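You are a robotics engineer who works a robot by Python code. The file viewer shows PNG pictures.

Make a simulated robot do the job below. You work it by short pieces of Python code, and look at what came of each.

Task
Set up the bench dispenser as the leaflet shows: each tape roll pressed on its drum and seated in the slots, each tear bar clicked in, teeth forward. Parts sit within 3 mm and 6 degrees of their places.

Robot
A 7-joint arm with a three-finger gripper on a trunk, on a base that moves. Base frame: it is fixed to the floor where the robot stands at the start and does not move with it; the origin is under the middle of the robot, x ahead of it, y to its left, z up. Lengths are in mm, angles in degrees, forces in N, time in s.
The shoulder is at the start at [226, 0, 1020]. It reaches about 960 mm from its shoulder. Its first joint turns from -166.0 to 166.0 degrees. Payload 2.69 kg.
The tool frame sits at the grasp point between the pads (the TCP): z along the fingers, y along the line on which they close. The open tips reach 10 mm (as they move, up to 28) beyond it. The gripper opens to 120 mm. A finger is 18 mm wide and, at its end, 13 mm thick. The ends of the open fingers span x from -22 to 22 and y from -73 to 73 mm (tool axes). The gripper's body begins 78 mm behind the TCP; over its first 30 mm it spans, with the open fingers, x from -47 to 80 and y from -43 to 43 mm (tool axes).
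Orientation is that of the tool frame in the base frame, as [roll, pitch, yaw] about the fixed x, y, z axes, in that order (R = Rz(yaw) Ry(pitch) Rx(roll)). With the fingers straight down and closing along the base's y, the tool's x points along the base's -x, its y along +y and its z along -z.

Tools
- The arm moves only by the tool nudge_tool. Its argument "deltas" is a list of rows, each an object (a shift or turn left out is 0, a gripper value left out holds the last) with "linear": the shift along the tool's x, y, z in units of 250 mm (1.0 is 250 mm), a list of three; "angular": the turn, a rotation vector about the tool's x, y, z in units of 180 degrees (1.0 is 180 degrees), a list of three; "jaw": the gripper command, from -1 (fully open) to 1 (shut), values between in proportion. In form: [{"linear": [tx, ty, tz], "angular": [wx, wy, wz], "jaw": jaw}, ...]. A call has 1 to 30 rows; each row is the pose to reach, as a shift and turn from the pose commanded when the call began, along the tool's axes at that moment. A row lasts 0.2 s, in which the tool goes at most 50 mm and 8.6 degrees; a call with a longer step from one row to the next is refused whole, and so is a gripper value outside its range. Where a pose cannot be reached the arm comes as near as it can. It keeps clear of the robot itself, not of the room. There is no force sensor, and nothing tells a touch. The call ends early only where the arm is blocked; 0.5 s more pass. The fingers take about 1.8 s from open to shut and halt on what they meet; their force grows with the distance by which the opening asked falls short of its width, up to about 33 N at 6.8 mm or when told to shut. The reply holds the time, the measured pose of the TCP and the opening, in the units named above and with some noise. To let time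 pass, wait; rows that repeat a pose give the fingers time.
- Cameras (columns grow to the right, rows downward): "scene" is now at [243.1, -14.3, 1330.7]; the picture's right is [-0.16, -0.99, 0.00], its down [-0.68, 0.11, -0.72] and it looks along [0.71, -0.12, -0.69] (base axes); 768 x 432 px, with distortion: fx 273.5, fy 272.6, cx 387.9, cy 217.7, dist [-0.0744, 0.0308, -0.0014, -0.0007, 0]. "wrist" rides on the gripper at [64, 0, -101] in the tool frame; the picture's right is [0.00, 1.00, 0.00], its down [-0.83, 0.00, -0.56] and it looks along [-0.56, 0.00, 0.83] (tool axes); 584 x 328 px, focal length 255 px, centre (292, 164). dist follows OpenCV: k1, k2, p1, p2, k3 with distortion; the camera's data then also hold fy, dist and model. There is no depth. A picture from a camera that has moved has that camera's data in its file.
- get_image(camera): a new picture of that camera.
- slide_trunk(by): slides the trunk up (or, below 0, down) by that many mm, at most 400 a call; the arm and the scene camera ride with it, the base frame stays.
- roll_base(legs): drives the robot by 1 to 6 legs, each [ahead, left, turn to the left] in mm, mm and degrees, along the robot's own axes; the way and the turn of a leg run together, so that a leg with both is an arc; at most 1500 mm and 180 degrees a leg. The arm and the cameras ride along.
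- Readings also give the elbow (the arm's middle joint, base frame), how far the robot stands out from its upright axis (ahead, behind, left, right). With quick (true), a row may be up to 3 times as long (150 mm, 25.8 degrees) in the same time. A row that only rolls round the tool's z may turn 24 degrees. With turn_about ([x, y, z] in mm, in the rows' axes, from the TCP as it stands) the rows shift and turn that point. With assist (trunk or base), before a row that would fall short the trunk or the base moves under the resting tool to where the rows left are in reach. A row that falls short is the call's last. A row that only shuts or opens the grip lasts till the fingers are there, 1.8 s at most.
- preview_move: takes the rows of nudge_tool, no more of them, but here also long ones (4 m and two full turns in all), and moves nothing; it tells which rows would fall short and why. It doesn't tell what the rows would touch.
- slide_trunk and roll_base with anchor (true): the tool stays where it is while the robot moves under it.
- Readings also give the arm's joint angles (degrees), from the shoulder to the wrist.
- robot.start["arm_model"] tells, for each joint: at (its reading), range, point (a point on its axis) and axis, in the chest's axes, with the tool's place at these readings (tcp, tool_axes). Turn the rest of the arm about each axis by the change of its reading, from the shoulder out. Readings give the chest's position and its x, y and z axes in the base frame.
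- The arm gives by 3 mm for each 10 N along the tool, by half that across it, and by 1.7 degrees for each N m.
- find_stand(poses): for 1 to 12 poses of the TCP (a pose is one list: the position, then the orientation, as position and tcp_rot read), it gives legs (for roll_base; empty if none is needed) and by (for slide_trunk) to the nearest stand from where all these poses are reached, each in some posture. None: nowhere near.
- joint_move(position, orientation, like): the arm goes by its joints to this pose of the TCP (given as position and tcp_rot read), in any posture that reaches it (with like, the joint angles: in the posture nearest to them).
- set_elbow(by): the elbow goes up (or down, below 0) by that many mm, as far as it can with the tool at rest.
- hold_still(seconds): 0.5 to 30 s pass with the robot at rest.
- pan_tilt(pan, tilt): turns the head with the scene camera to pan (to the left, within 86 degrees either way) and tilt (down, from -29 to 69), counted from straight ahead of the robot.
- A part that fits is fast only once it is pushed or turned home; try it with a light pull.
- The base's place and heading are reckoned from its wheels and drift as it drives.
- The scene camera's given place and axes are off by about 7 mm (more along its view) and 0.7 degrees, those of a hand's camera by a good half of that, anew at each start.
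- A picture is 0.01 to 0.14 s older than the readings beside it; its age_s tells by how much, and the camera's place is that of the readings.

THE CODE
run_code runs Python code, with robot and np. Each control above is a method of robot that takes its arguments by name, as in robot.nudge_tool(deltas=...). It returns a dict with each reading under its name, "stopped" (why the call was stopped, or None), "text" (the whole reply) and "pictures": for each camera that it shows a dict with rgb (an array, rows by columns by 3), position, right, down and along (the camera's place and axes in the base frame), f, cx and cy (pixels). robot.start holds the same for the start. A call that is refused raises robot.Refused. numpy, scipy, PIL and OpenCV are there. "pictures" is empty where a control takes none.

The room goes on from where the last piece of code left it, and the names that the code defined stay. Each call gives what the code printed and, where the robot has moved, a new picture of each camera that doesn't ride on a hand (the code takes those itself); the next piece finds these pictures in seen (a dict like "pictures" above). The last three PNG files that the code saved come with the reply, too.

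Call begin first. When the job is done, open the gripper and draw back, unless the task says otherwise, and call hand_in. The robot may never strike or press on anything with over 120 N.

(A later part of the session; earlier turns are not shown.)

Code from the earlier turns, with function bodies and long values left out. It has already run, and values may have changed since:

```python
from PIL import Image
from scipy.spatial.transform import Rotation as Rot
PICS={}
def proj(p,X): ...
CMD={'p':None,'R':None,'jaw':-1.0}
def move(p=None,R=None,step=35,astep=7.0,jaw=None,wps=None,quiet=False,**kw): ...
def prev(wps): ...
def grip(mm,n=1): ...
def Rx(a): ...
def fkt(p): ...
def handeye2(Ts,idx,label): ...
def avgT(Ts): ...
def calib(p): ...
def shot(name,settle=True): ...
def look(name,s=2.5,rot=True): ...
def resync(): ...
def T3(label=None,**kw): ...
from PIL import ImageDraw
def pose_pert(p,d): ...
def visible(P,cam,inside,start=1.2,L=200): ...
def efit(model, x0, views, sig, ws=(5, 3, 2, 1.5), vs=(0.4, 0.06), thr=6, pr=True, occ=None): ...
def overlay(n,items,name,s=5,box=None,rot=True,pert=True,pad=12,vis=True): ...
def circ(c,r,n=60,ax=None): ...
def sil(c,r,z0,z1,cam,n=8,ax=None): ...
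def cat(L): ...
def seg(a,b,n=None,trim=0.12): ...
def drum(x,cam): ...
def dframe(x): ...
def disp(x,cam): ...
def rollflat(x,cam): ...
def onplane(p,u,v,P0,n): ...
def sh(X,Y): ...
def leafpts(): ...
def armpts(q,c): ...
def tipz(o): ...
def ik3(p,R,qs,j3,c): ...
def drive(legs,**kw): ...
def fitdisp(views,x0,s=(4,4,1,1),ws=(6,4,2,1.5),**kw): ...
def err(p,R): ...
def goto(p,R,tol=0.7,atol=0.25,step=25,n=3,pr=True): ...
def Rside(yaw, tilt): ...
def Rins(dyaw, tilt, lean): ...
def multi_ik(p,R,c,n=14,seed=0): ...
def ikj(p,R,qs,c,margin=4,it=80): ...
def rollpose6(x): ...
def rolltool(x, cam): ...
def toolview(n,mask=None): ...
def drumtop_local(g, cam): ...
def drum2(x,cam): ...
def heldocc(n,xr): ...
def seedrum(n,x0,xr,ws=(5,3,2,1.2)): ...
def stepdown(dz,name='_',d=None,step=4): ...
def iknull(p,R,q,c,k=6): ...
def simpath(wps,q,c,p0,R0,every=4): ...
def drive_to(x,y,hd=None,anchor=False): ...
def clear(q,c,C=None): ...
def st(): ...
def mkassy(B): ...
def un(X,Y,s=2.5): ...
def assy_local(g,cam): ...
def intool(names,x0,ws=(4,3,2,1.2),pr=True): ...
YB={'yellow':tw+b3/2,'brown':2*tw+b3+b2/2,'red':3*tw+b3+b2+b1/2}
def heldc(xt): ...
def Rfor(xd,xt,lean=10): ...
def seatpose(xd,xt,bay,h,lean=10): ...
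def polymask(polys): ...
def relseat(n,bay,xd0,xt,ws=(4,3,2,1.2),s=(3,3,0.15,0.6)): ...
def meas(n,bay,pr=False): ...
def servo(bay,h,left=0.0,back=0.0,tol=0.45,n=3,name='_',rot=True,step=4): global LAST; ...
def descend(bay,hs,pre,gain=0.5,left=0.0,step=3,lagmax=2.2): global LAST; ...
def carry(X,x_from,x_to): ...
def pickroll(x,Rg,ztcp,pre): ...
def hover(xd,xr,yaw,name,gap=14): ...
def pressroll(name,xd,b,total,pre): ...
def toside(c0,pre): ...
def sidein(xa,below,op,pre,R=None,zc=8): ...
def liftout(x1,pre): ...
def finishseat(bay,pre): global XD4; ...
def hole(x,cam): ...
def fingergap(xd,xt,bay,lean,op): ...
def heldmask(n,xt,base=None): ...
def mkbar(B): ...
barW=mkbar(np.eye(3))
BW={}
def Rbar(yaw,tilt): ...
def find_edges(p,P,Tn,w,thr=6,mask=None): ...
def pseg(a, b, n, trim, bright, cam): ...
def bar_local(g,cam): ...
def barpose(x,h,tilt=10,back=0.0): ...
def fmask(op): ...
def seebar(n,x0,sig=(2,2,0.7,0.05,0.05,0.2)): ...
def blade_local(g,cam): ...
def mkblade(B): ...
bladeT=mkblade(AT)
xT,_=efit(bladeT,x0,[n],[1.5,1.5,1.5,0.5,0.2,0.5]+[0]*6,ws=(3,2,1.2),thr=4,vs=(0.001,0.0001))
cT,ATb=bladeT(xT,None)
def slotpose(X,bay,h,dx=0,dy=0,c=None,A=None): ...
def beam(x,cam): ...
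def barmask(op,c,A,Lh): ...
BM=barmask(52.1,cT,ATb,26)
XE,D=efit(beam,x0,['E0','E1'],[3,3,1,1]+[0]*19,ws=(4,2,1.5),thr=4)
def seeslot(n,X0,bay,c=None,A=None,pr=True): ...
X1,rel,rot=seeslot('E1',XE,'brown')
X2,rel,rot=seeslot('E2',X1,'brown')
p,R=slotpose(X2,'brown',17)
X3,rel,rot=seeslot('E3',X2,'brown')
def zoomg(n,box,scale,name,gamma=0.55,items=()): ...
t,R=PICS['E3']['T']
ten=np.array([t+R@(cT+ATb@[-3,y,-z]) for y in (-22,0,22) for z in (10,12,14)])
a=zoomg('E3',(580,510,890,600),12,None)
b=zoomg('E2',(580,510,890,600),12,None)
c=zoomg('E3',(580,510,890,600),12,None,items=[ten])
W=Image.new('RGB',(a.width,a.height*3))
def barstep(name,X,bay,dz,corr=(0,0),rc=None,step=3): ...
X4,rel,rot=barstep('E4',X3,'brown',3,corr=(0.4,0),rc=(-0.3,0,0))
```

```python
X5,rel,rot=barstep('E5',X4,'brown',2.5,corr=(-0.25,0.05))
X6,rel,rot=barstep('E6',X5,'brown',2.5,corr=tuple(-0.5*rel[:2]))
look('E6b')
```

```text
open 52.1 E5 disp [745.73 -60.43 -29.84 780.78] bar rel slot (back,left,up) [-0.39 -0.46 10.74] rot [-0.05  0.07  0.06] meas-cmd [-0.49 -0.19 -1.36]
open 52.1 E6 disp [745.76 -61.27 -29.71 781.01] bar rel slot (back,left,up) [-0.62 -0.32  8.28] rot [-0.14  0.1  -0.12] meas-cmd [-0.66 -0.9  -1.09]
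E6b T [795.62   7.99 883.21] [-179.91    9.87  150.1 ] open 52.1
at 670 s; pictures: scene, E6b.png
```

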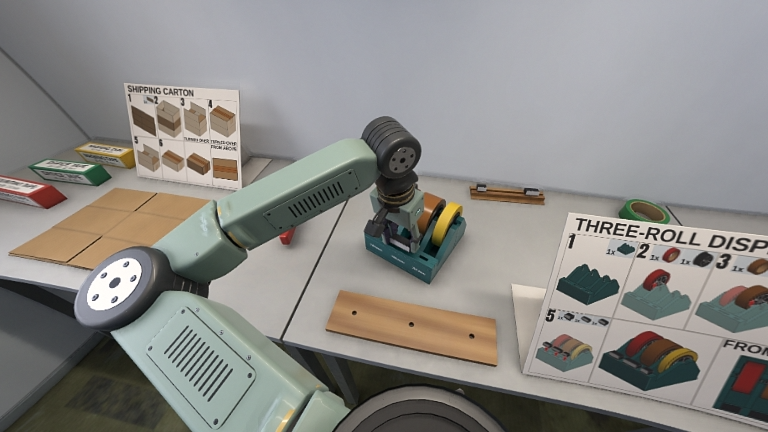

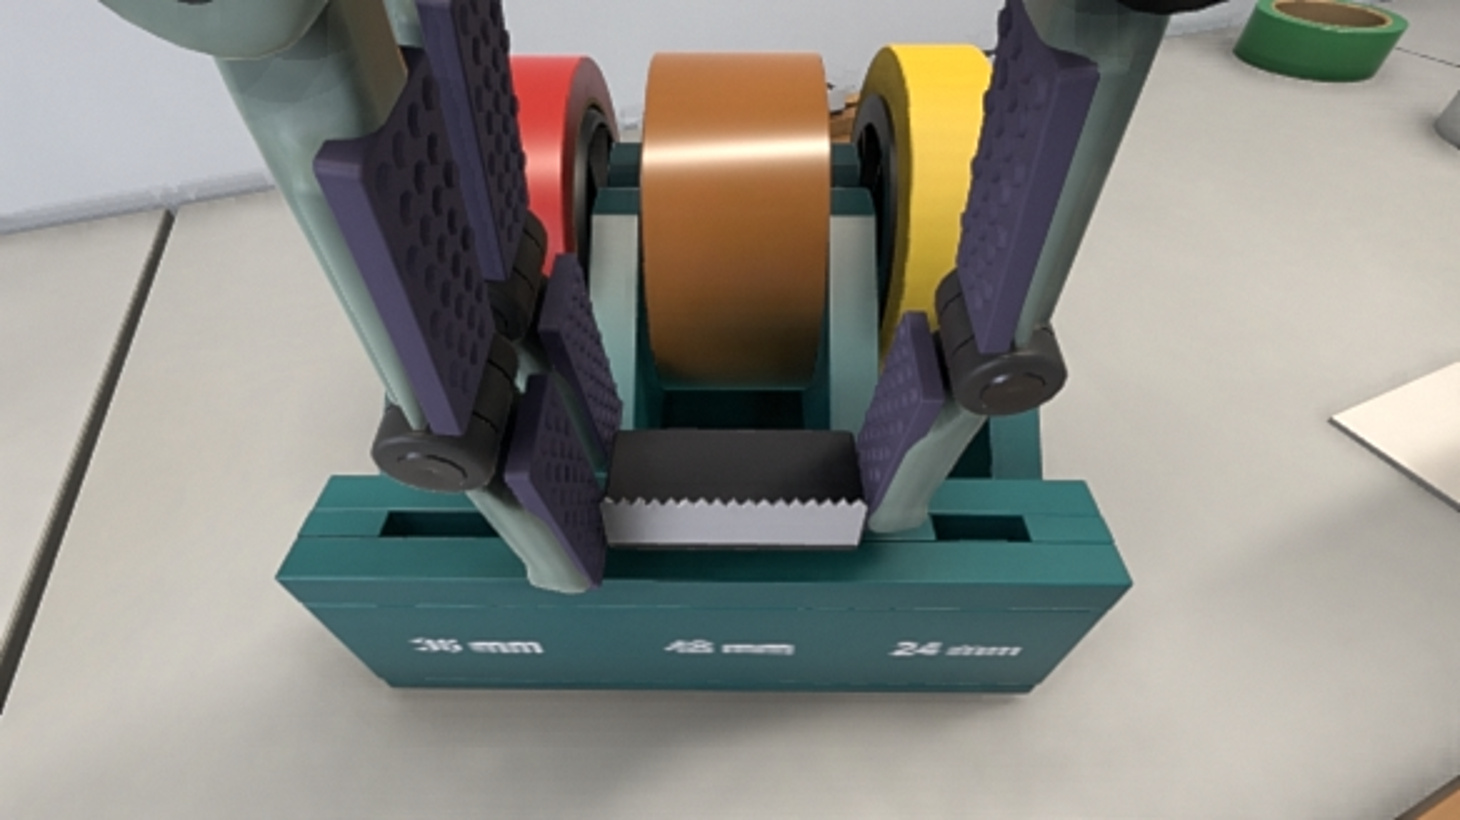

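```python
def inhand(n,x0=None,pr=True):
    x0=xT if x0 is None else x0
    x,_=efit(bladeT,x0,[toolview(n)],[1.5,1.5,1.5,2,0.2,1]+[0]*6,ws=(3,2,1.2),thr=4,vs=(0.001,0.0001),pr=False)
    if pr: print('   in hand change',(x-xT)[:6])
    return x
X7,rel,rot=barstep('E7',X6,'brown',2.5,corr=tuple(-0.5*rel[:2])); inhand('E7')
X8,rel,rot=barstep('E8',X7,'brown',2.5,corr=tuple(-0.3*rel[:2])); inhand('E8')
```

```text
open 52.1 E7 disp [745.73 -60.83 -29.74 781.64] bar rel slot (back,left,up) [-0.69 -0.04  6.37] rot [ 0.1  -0.15 -0.08] meas-cmd [-1.38 -0.55  0.12]
   in hand change [ 0.17  0.01 -0.11  0.2   0.   -0.09]
open 52.1 E8 disp [746.   -60.52 -29.82 781.83] bar rel slot (back,left,up) [-0.61  0.53  3.67] rot [ 0.08 -0.03 -0.03] meas-cmd [-1.23  0.4   0.11]
   in hand change [ 0.17  0.01 -0.12  0.2   0.   -0.1 ]
at 672 s; pictures: scene
```

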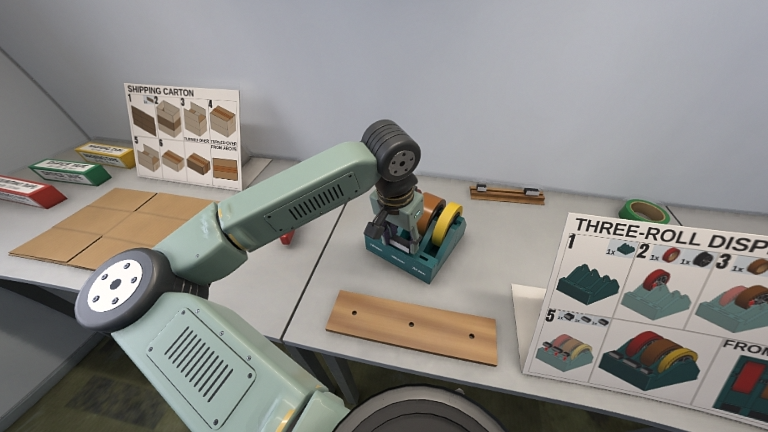

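```python
X9,rel,rot=barstep('E9',X8,'brown',2.5,corr=(-0.6,-0.2)); inhand('E9')
X10,rel,rot=barstep('E10',X9,'brown',2.5); inhand('E10')
```

```text
open 52.1 E9 disp [745.85 -60.66 -29.75 781.18] bar rel slot (back,left,up) [-1.13  0.1   1.97] rot [-0.01 -0.   -0.05] meas-cmd [-1.3   0.04  0.26]
   in hand change [ 0.16  0.01 -0.1   0.23  0.   -0.08]
open 52.1 E10 disp [746.19 -60.68 -29.78 780.66] bar rel slot (back,left,up) [-1.15  0.1   1.95] rot [-0.03 -0.08 -0.05] meas-cmd [-1.01  0.2   2.23]
   in hand change [ 0.16  0.01 -0.15  0.24  0.   -0.11]
at 674 s; pictures: scene
```

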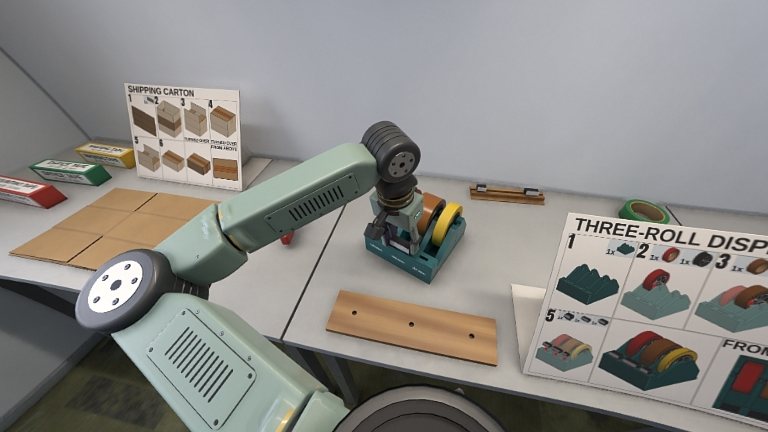

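```python
Xc=X10
for i in range(3):
    Xc,rel,rot=barstep(f'E1{i+1}',Xc,'brown',2.0); inhand(f'E1{i+1}')
look('E14')
```

```text
open 52.1 E11 disp [746.48 -60.82 -29.76 781.02] bar rel slot (back,left,up) [-1.19  0.09  2.01] rot [ 0.   -0.25 -0.04] meas-cmd [-0.85  0.2   4.63]
   in hand change [ 0.13  0.01 -0.21  0.2   0.   -0.11]
open 52.1 E12 disp [746.41 -61.15 -29.73 781.33] bar rel slot (back,left,up) [-1.18  0.2   2.05] rot [-0.12 -0.4  -0.06] meas-cmd [-0.87  0.06  6.97]
   in hand change [ 0.07  0.02 -0.22  0.26  0.   -0.03]
open 52.1 E13 disp [746.38 -61.09 -29.72 781.41] bar rel slot (back,left,up) [-1.16  0.19  2.02] rot [-0.12 -0.42 -0.08] meas-cmd [-0.94  0.08  9.02]
   in hand change [ 0.05  0.03 -0.21  0.19  0.   -0.01]
E14 T [795.78   8.96 877.32] [-179.94   10.38  150.14] open 52.1
at 677 s; pictures: scene, E14.png
```

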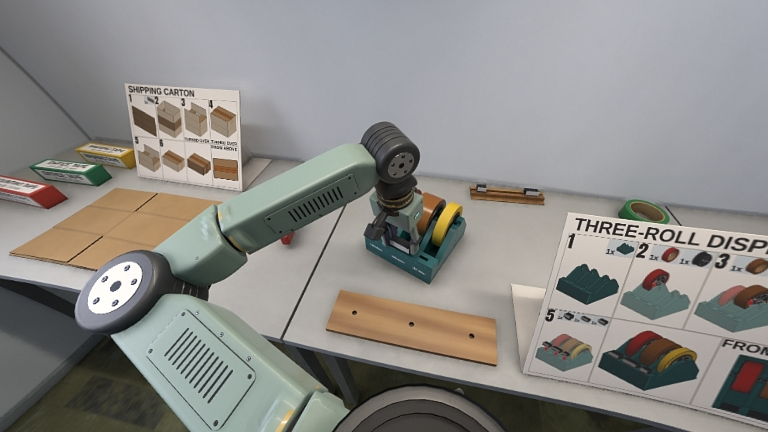

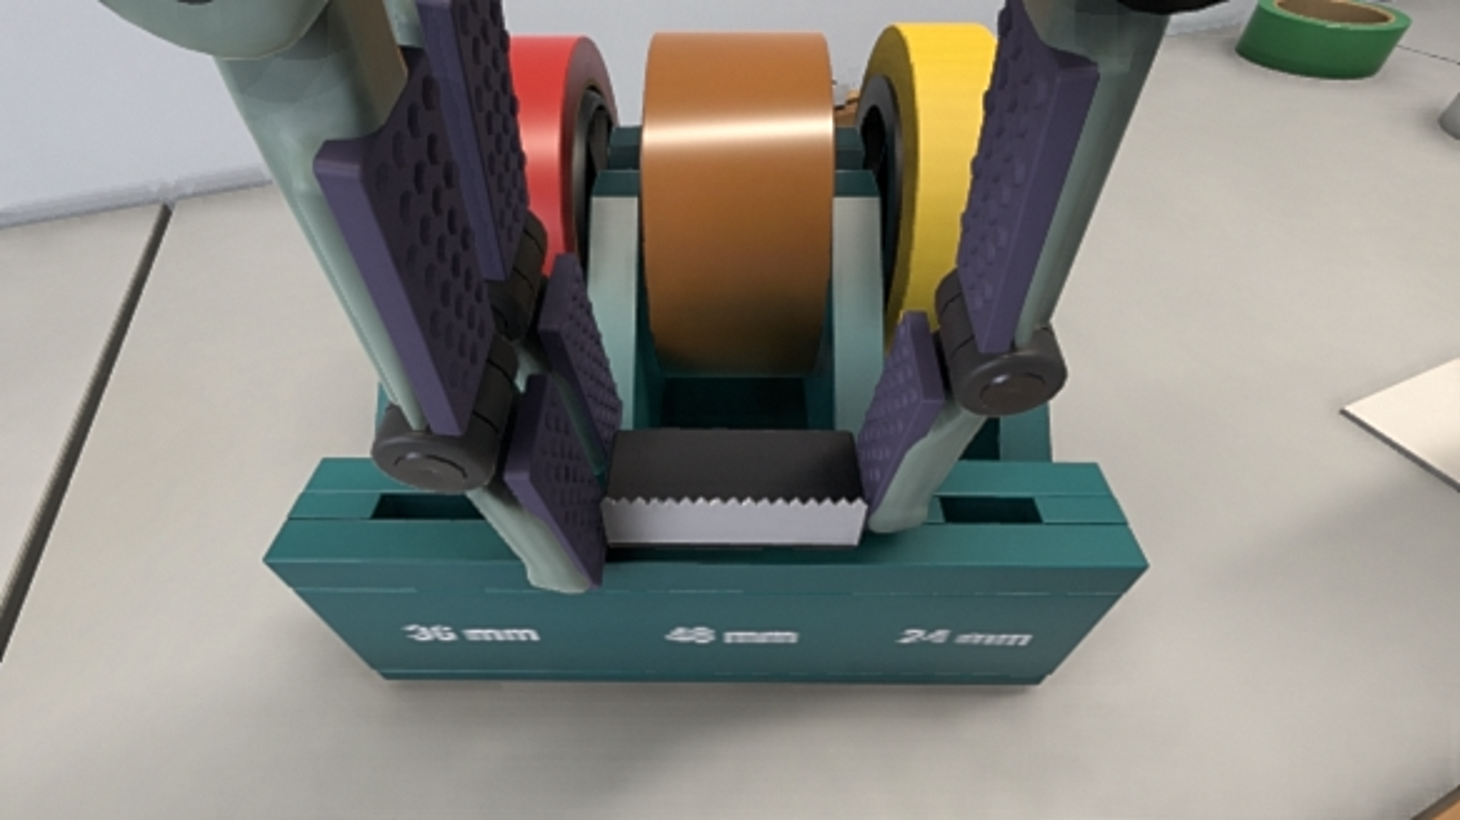

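```python
Xc,rel,rot=barstep('F0',Xc,'brown',-8.5); inhand('F0')
Xc,rel,rot=barstep('F1',Xc,'brown',-2); inhand('F1')
Xc,rel,rot=barstep('F2',Xc,'brown',-1.5); inhand('F2')
```

```text
open 52.1 F0 disp [746.45 -61.05 -29.7  781.4 ] bar rel slot (back,left,up) [-1.16  0.19  2.04] rot [-0.17 -0.37 -0.03] meas-cmd [-0.89  0.19  0.53]
   in hand change [ 0.06  0.02 -0.21  0.24  0.   -0.04]
open 52.1 F1 disp [746.63 -61.07 -29.76 781.6 ] bar rel slot (back,left,up) [-1.17  0.12  2.07] rot [-0.1  -0.34  0.01] meas-cmd [-0.63  0.13 -1.23]
   in hand change [ 0.04  0.03 -0.17  0.28  0.   -0.02]
open 52.1 F2 disp [745.83 -61.25 -29.77 781.48] bar rel slot (back,left,up) [-1.18  0.14  2.04] rot [-0.18 -0.24  0.06] meas-cmd [-1.17 -0.36 -2.88]
   in hand change [ 0.08  0.02 -0.2   0.3   0.   -0.1 ]
at 680 s; pictures: scene
```

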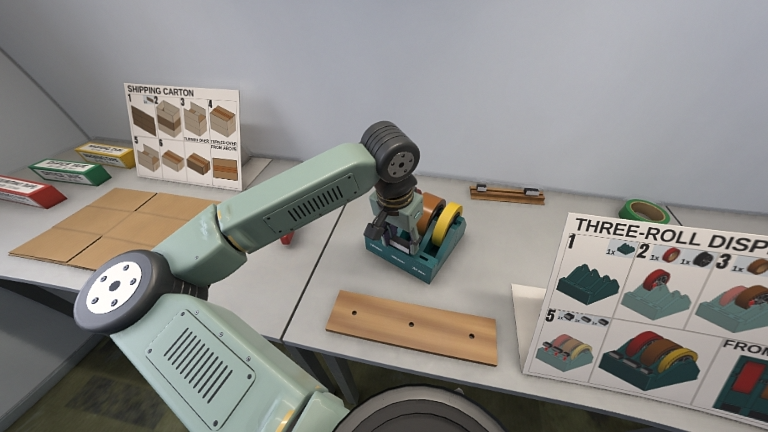

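```python
Xc,rel,rot=barstep('F3',Xc,'brown',3.0,corr=(-0.8,0))
grip(64,3)
look('F4')
move(CMD['p']+[0,0,30],step=8,quiet=True)
look('F5')
```

```text
open 52.1 F3 disp [745.49 -61.33 -29.8  781.27] bar rel slot (back,left,up) [-1.17  0.16  2.03] rot [-0.17 -0.21  0.06] meas-cmd [-0.55 -0.59 -0.1 ]
t 682.0 pos [797.3, 9.0, 877.1] rot [-179.9, 10.2, 150.1] open 63.9 J [-70.0, 90.1, 74.1, 127.3, 84.8, 93.4, 152.9] stop None
F4 T [796.54   9.02 876.44] [-179.89   10.19  150.19] open 63.9
F5 T [795.54   7.85 906.51] [-179.89   10.19  150.25] open 63.9
at 684 s; pictures: scene, F4.png, F5.png
```

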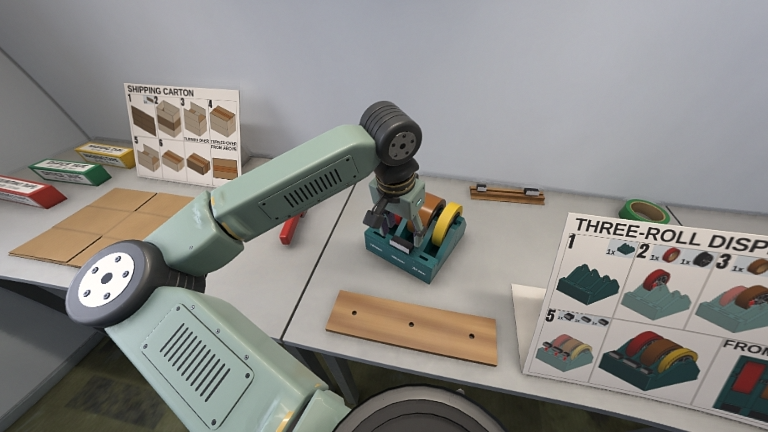

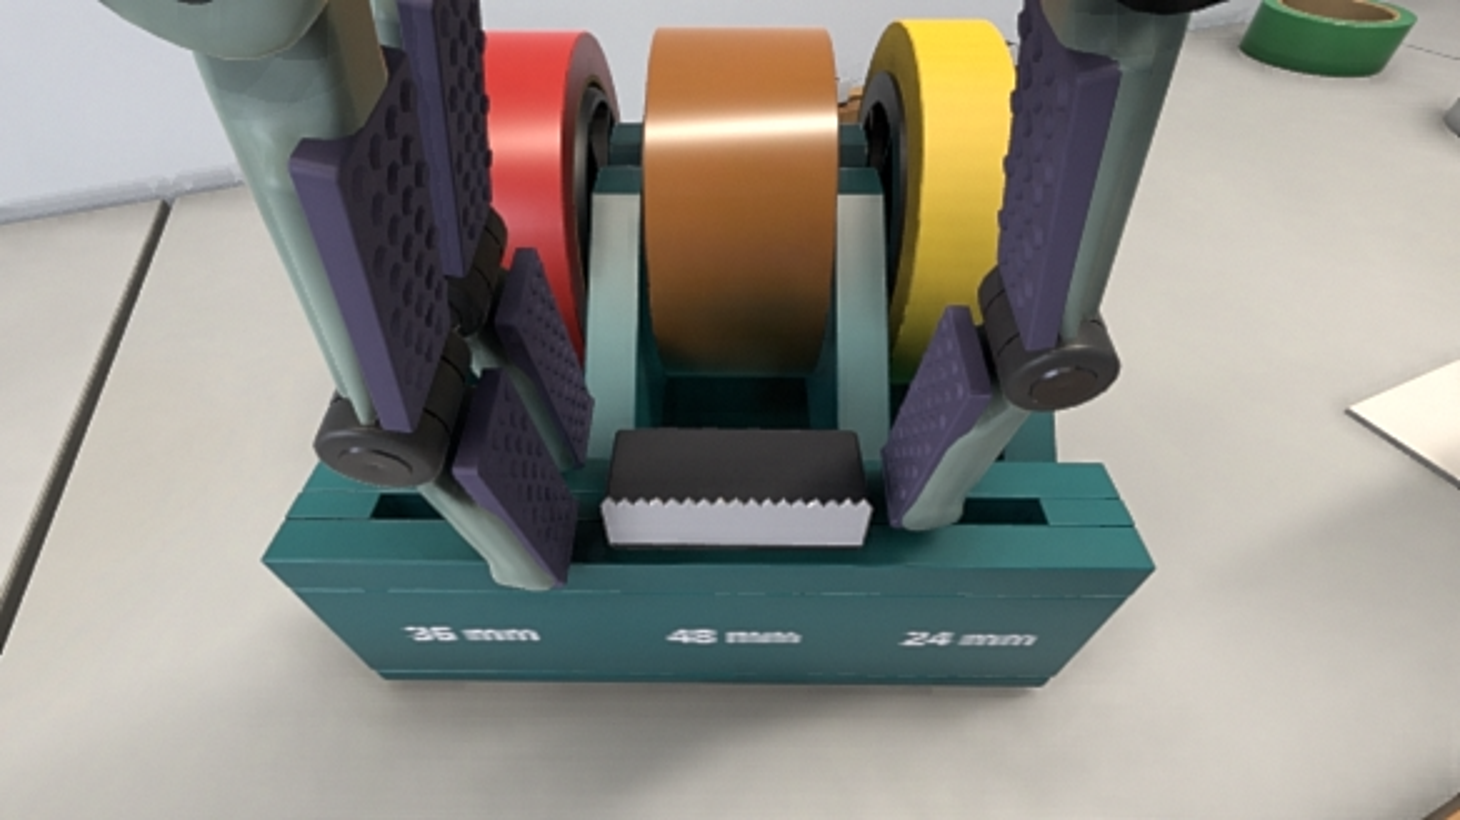

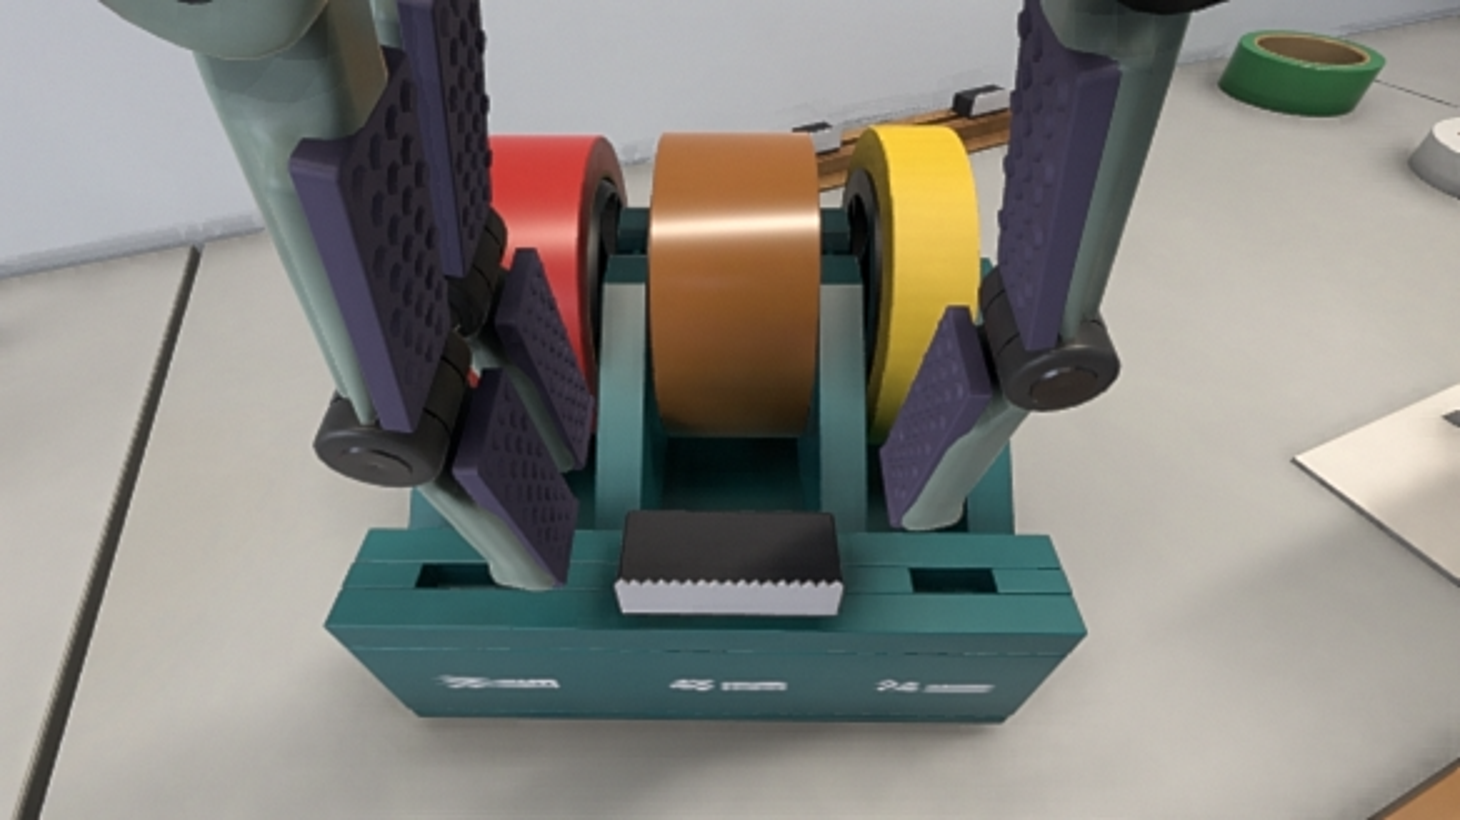

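```python
XF=Xc.copy(); O,Rd=dframe(XF)
grip(100,3)
p0=CMD['p'].copy(); R0=CMD['R'].copy()
move(p0+Rd@[10,-75,15],step=20,quiet=True); look('F6'); st()
move(p0+Rd@[10,60,15],step=20,quiet=True); look('F7'); st()
```

```text
t 685.6 pos [796.5, 7.9, 905.8] rot [-179.9, 10.2, 150.1] open 100.0 J [-69.3, 92.4, 70.3, 125.8, 80.9, 95.3, 152.7] stop None
F6 T [765.54 -61.87 921.12] [-179.87   10.21  150.28] open 100.0
J [-61.7, 96.2, 68.2, 130.6, 77.4, 94.3, 139.4] elbow [587.1, 279.2, 1064.4] clear(leaflet,wall,table) (137, 352, 194)
F7 T [834.79  55.25 922.47] [179.8   10.   150.11] open 100.0
J [-69.8, 92.8, 69.8, 116.1, 81.4, 97.3, 162.8] elbow [544.4, 303.2, 1043.6] clear(leaflet,wall,table) (267, 296, 194)
at 690 s; pictures: scene, F6.png, F7.png
```

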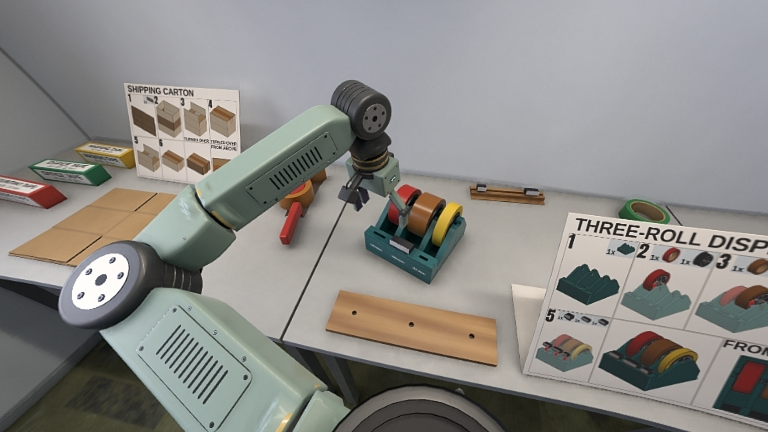

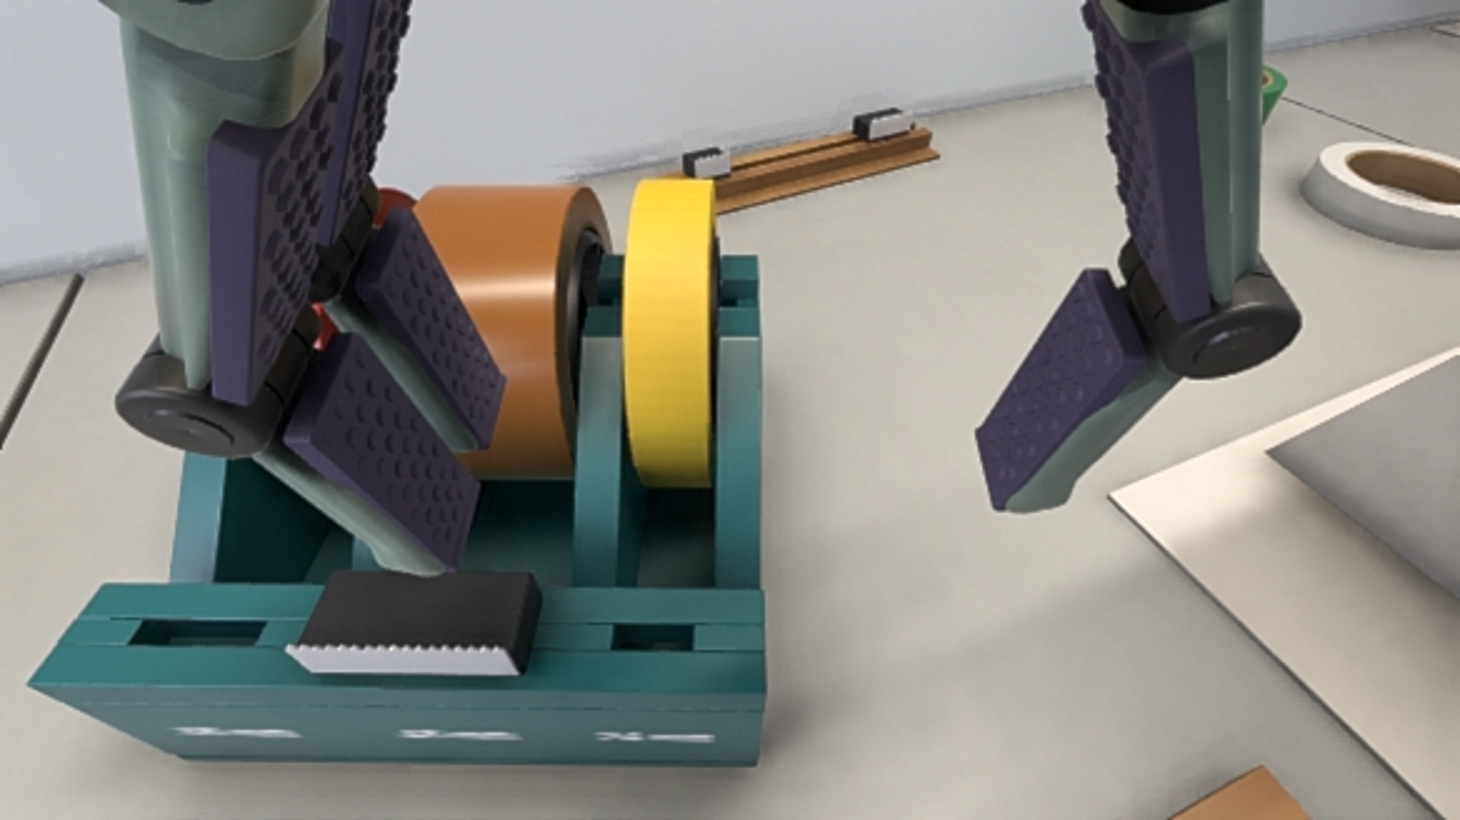

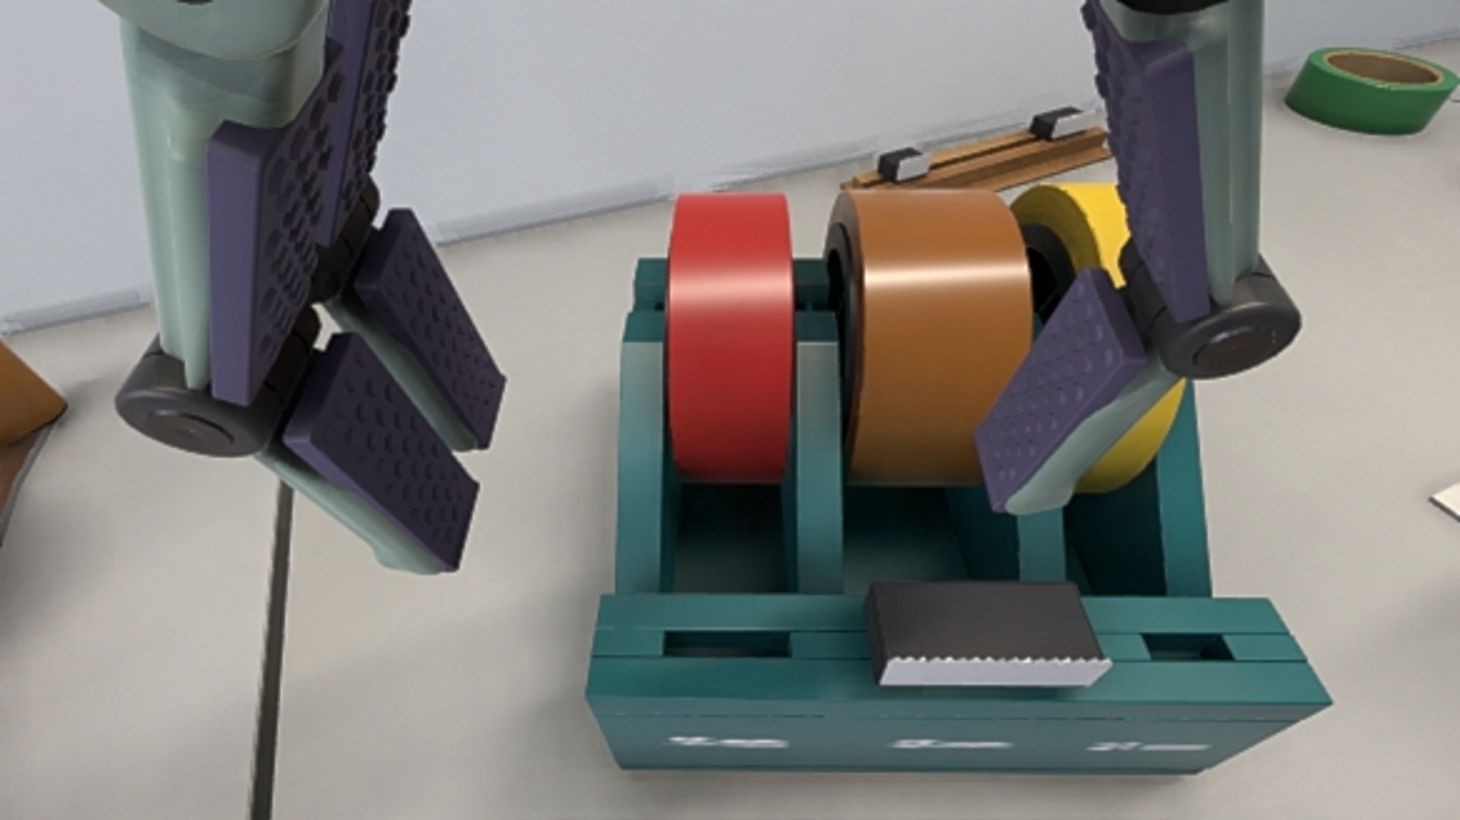

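```python
def beambar(bays):
    # x = [disp 23] + per bar [dx,dy,dz,rx,ry,rz, Lh,D,H,zb,Lb,tb]
    def m(x,cam):
        X=x[:23]; O,Rd=dframe(X); P,Tn,_=beam(X,cam); Ps=[P];Ts=[Tn];ins=[]
        for i,b in enumerate(bays):
            y=np.array(x[23+12*i:35+12*i]); c=O+Rd@(np.array([X[18],YB[b],X[8]])+y[:3])
            p,t,s=mkbar(Rd)(np.r_[c,y[3:]],cam); Ps.append(p);Ts.append(t);ins.append(s)
        def I(Q):
            o=np.zeros(len(Q),bool)
            for s in ins: o|=s(Q)
            return o
        return np.concatenate(Ps),np.concatenate(Ts),I
    return m
V=['F4','F5','F6','F7']
for n in V: PICS[n]['mask']=fmask(PICS[n]['open'])
mb=beambar(['brown'])
x0=np.r_[XF,-0.5,0,1,0,0,0,25.7,21.3,13,3.1,25.2,0.5]
xb,D=efit(mb,x0,V,[2,2,.5,1]+[0]*19+[2,2,2,.5,.01,.5,1,1,1,1,1,.3],ws=(3,2,1.3),thr=4,vs=(0.8,0.15),pr=False)
print(xb[:4],xb[23:]); print(D)
ims=[overlay(n,[(mb,xb)],None,s=8,box=b) for n,b in (('F6',(340,40,480,110)),('F7',(120,35,260,105)))]
W=Image.new('RGB',(ims[0].width,ims[0].height*2)); [W.paste(x,(0,i*ims[0].height)) for i,x in enumerate(ims)]; W.save('o1.png')
```

```text
[745.85 -61.1  -29.77 781.35] [-0.37  0.07  0.86 -0.09 -0.   -0.06 25.58 21.51 13.35  3.23 25.28  0.52]
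[[-0.22 -0.16 -0.16 -0.01  0.02 -0.  ]
 [-0.13  0.08  0.18 -0.03  0.    0.01]
 [ 0.23 -0.4   0.18 -0.04 -0.04  0.01]
 [ 0.05  0.45 -0.25 -0.01  0.03  0.05]]
at 690 s; pictures: o1.png
```

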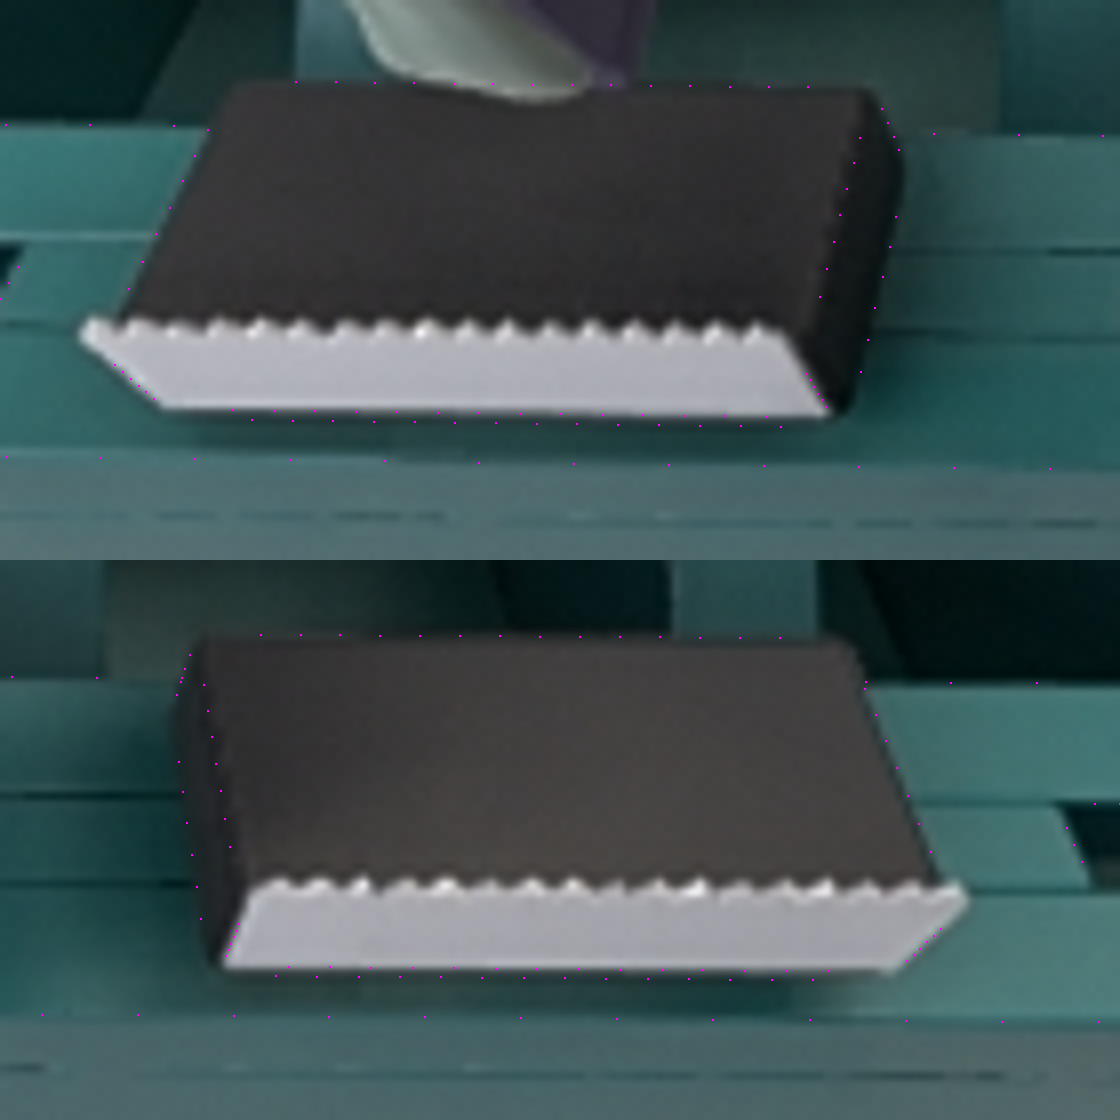

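```python
GL=xb[29:35].copy(); SEAT=xb[23:26].copy()
GM=GL-[6,0,0,0,6,0]; GS=GL-[12,0,0,0,12,0]
move(wps=[(np.array([CMD['p'][0]-10,CMD['p'][1]-10,995]),CMD['R']),(np.array([933,-157,995.]),Rbar(-2.2,10))],step=30)
grip(52,2)
st()
drive_to(234,-91)
st()
```

```text
t 692.3 pos [932.8, -157.4, 992.4] rot [179.6, 10.3, 177.6] open 100.0 J [-32.4, 109.4, 77.7, 90.3, 79.1, 96.5, 122.4] stop None
t 693.4 pos [932.8, -157.5, 992.4] rot [179.6, 10.3, 177.6] open 51.5 J [-32.4, 109.4, 77.6, 90.4, 79.1, 96.4, 122.3] stop None
J [-32.4, 109.4, 77.6, 90.4, 79.1, 96.4, 122.3] elbow [692.2, 133.3, 1136.1] clear(leaflet,wall,table) (108, 177, 220)
base [233.2, -92.8, 0.3] None [998.1, -224.3, 992.2] [179.6, 10.3, 177.6]
J [-32.4, 109.4, 77.6, 90.4, 79.1, 96.4, 122.3] elbow [761.4, 67.7, 1142.3] clear(leaflet,wall,table) (145, 103, 189)
at 695 s; pictures: scene
```

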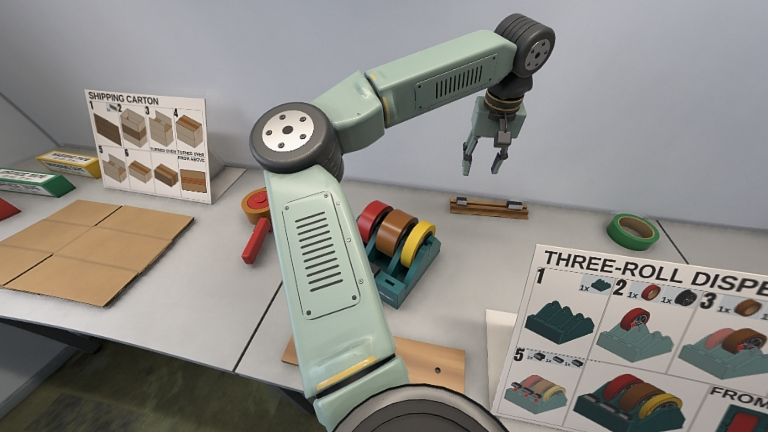

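```python
xm=np.r_[BW['M'][:6],GM]
pA,RA=barpose(xm,85,back=-15); pB,_=barpose(xm,5.3)
prev([(np.array([1030,-330,965.]),RA),(pA,RA),(pB,RA)])
move(wps=[(np.array([1030,-330,965.]),RA),(pA,RA)],step=25); st()
look('G0')
overlay('G0',[(barW,xm)],'o1',s=8,pad=25)
```

```text
every row is in reach
t 697.4 pos [1054.1, -368.4, 909.4] rot [-179.9, 10.0, 177.7] open 51.5 J [-7.9, 103.4, 88.9, 69.2, 86.3, 90.6, 121.5] stop None
J [-7.9, 103.4, 88.9, 69.2, 86.3, 90.6, 121.5] elbow [810.6, -70.3, 1098.6] clear(leaflet,wall,table) (125, 33, 183)
G0 T [1053.8  -368.55  909.69] [-179.95   10.08  177.82] open 51.5
at 698 s; pictures: scene, G0.png, o1.png
```

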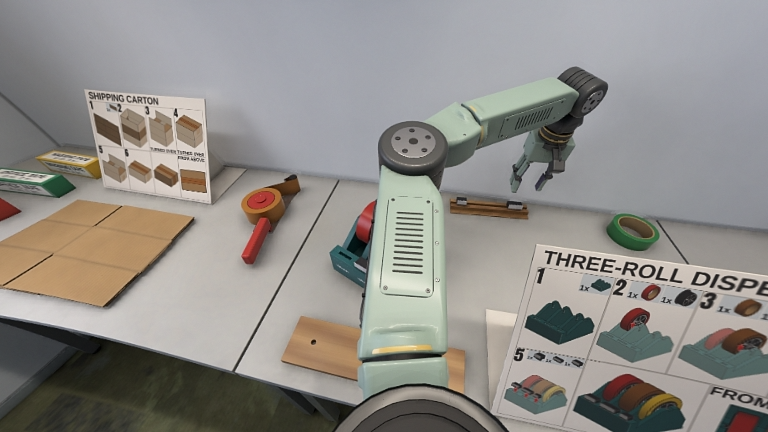

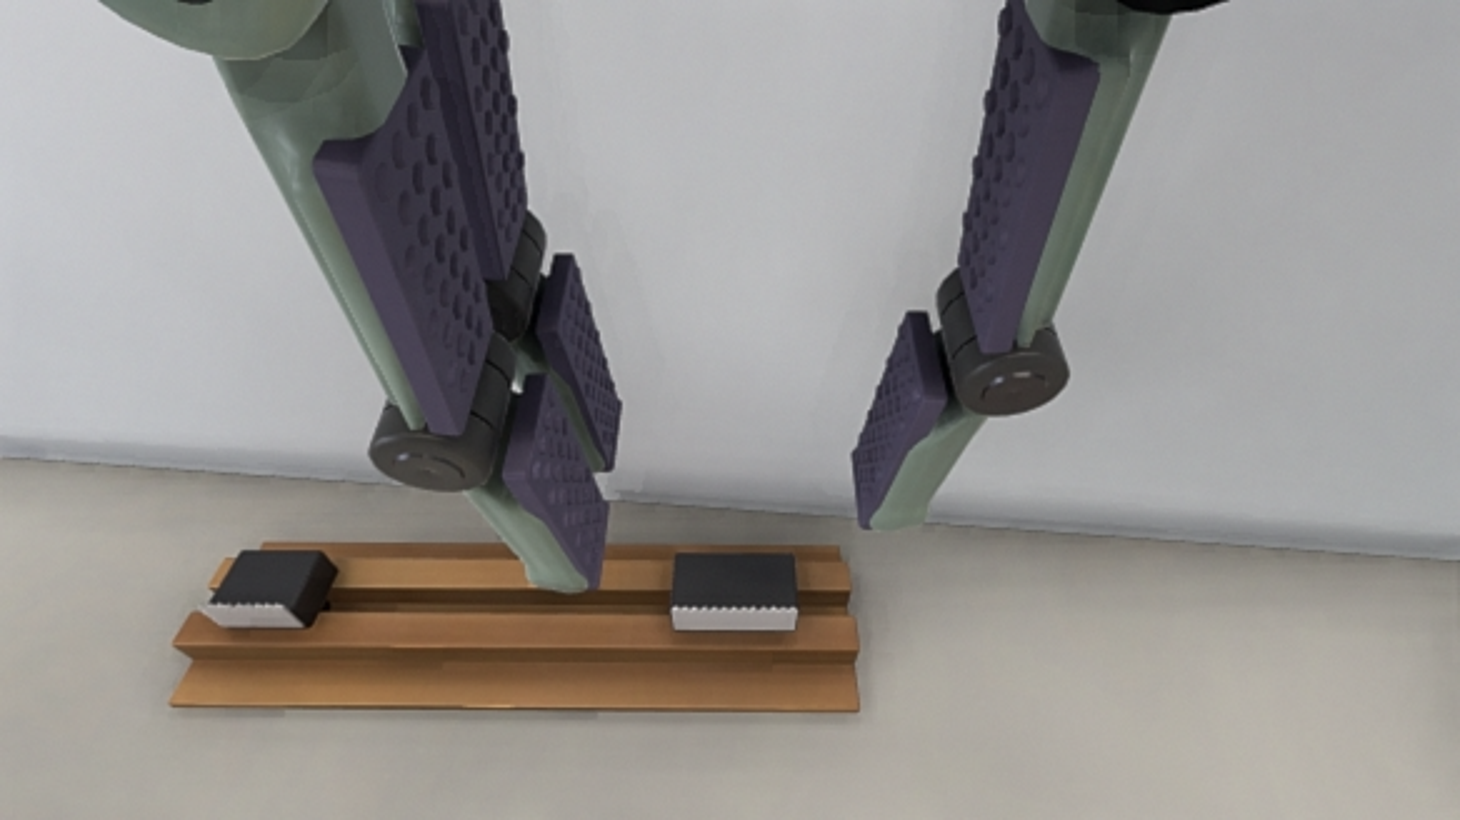

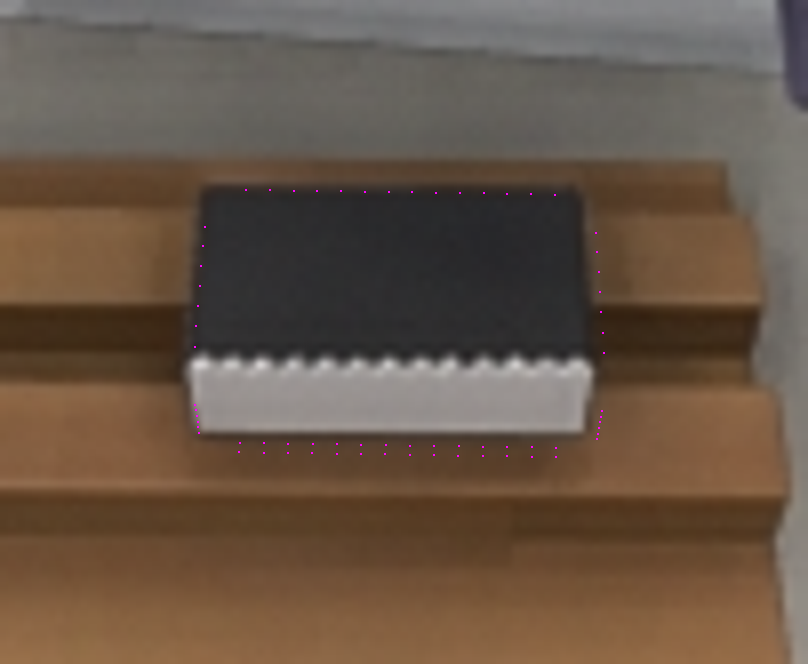

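```python
xm=seebar('G0',xm,sig=(3,3,0.5,0.05,0.05,0.5))
p,R=barpose(xm,45,back=-4); move(p,R,step=12,quiet=True); shot('G1'); xm=seebar('G1',xm); st()
resync(); p,R=barpose(xm,21); move(p,R,step=8,quiet=True); look('G2'); xm=seebar('G2',xm); st()
```

```text
G0 bar [1077.55 -370.16  796.61] -2.47 tip centre rel. bar (back,left,up) [-19.03   0.59  86.19]
G1 bar [1077.63 -370.94  796.75] -2.44 tip centre rel. bar (back,left,up) [-6.65  1.55 44.21]
J [-7.3, 100.2, 91.3, 68.0, 88.6, 87.2, 122.3] elbow [815.3, -72.7, 1075.7] clear(leaflet,wall,table) (120, 20, 141)
G2 T [1074.01 -370.22  844.99] [-179.96   10.    177.26] open 51.5
G2 bar [1076.85 -370.76  796.05] -2.4 tip centre rel. bar (back,left,up) [ 1.88  0.38 22.05]
J [-6.5, 98.4, 92.5, 66.1, 89.7, 85.5, 123.7] elbow [816.2, -78.6, 1064.0] clear(leaflet,wall,table) (115, 11, 119)
at 702 s; pictures: scene, G2.png
```

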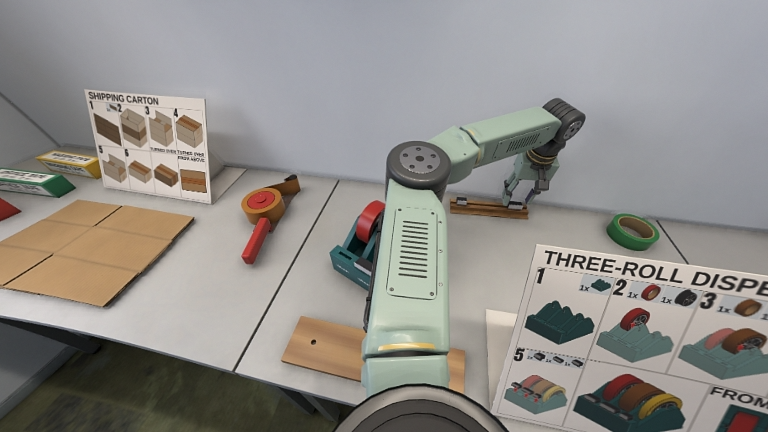

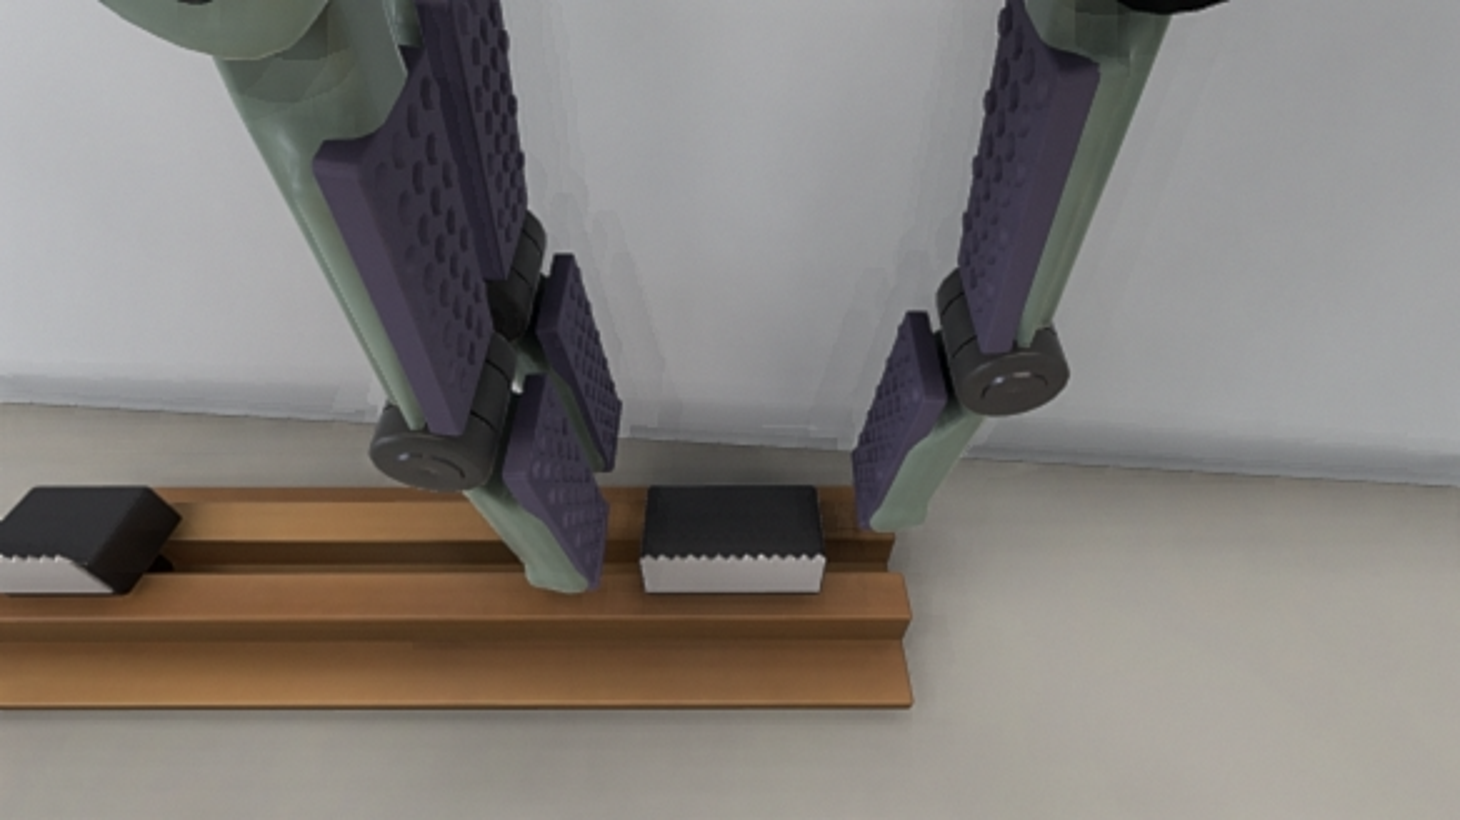

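```python
resync(); p,R=barpose(xm,5.8); move(p,R,step=5,quiet=True); look('G3'); xm=seebar('G3',xm); st()
```

```text
G3 T [1072.78 -371.67  828.95] [-179.99   10.03  177.83] open 51.5
G3 bar [1077.49 -370.84  795.37] -2.37 tip centre rel. bar (back,left,up) [ 0.08 -1.01  6.69]
J [-6.5, 97.3, 93.3, 66.7, 90.4, 84.4, 122.6] elbow [820.1, -74.5, 1054.5] clear(leaflet,wall,table) (115, 12, 103)
at 705 s; pictures: scene, G3.png
```

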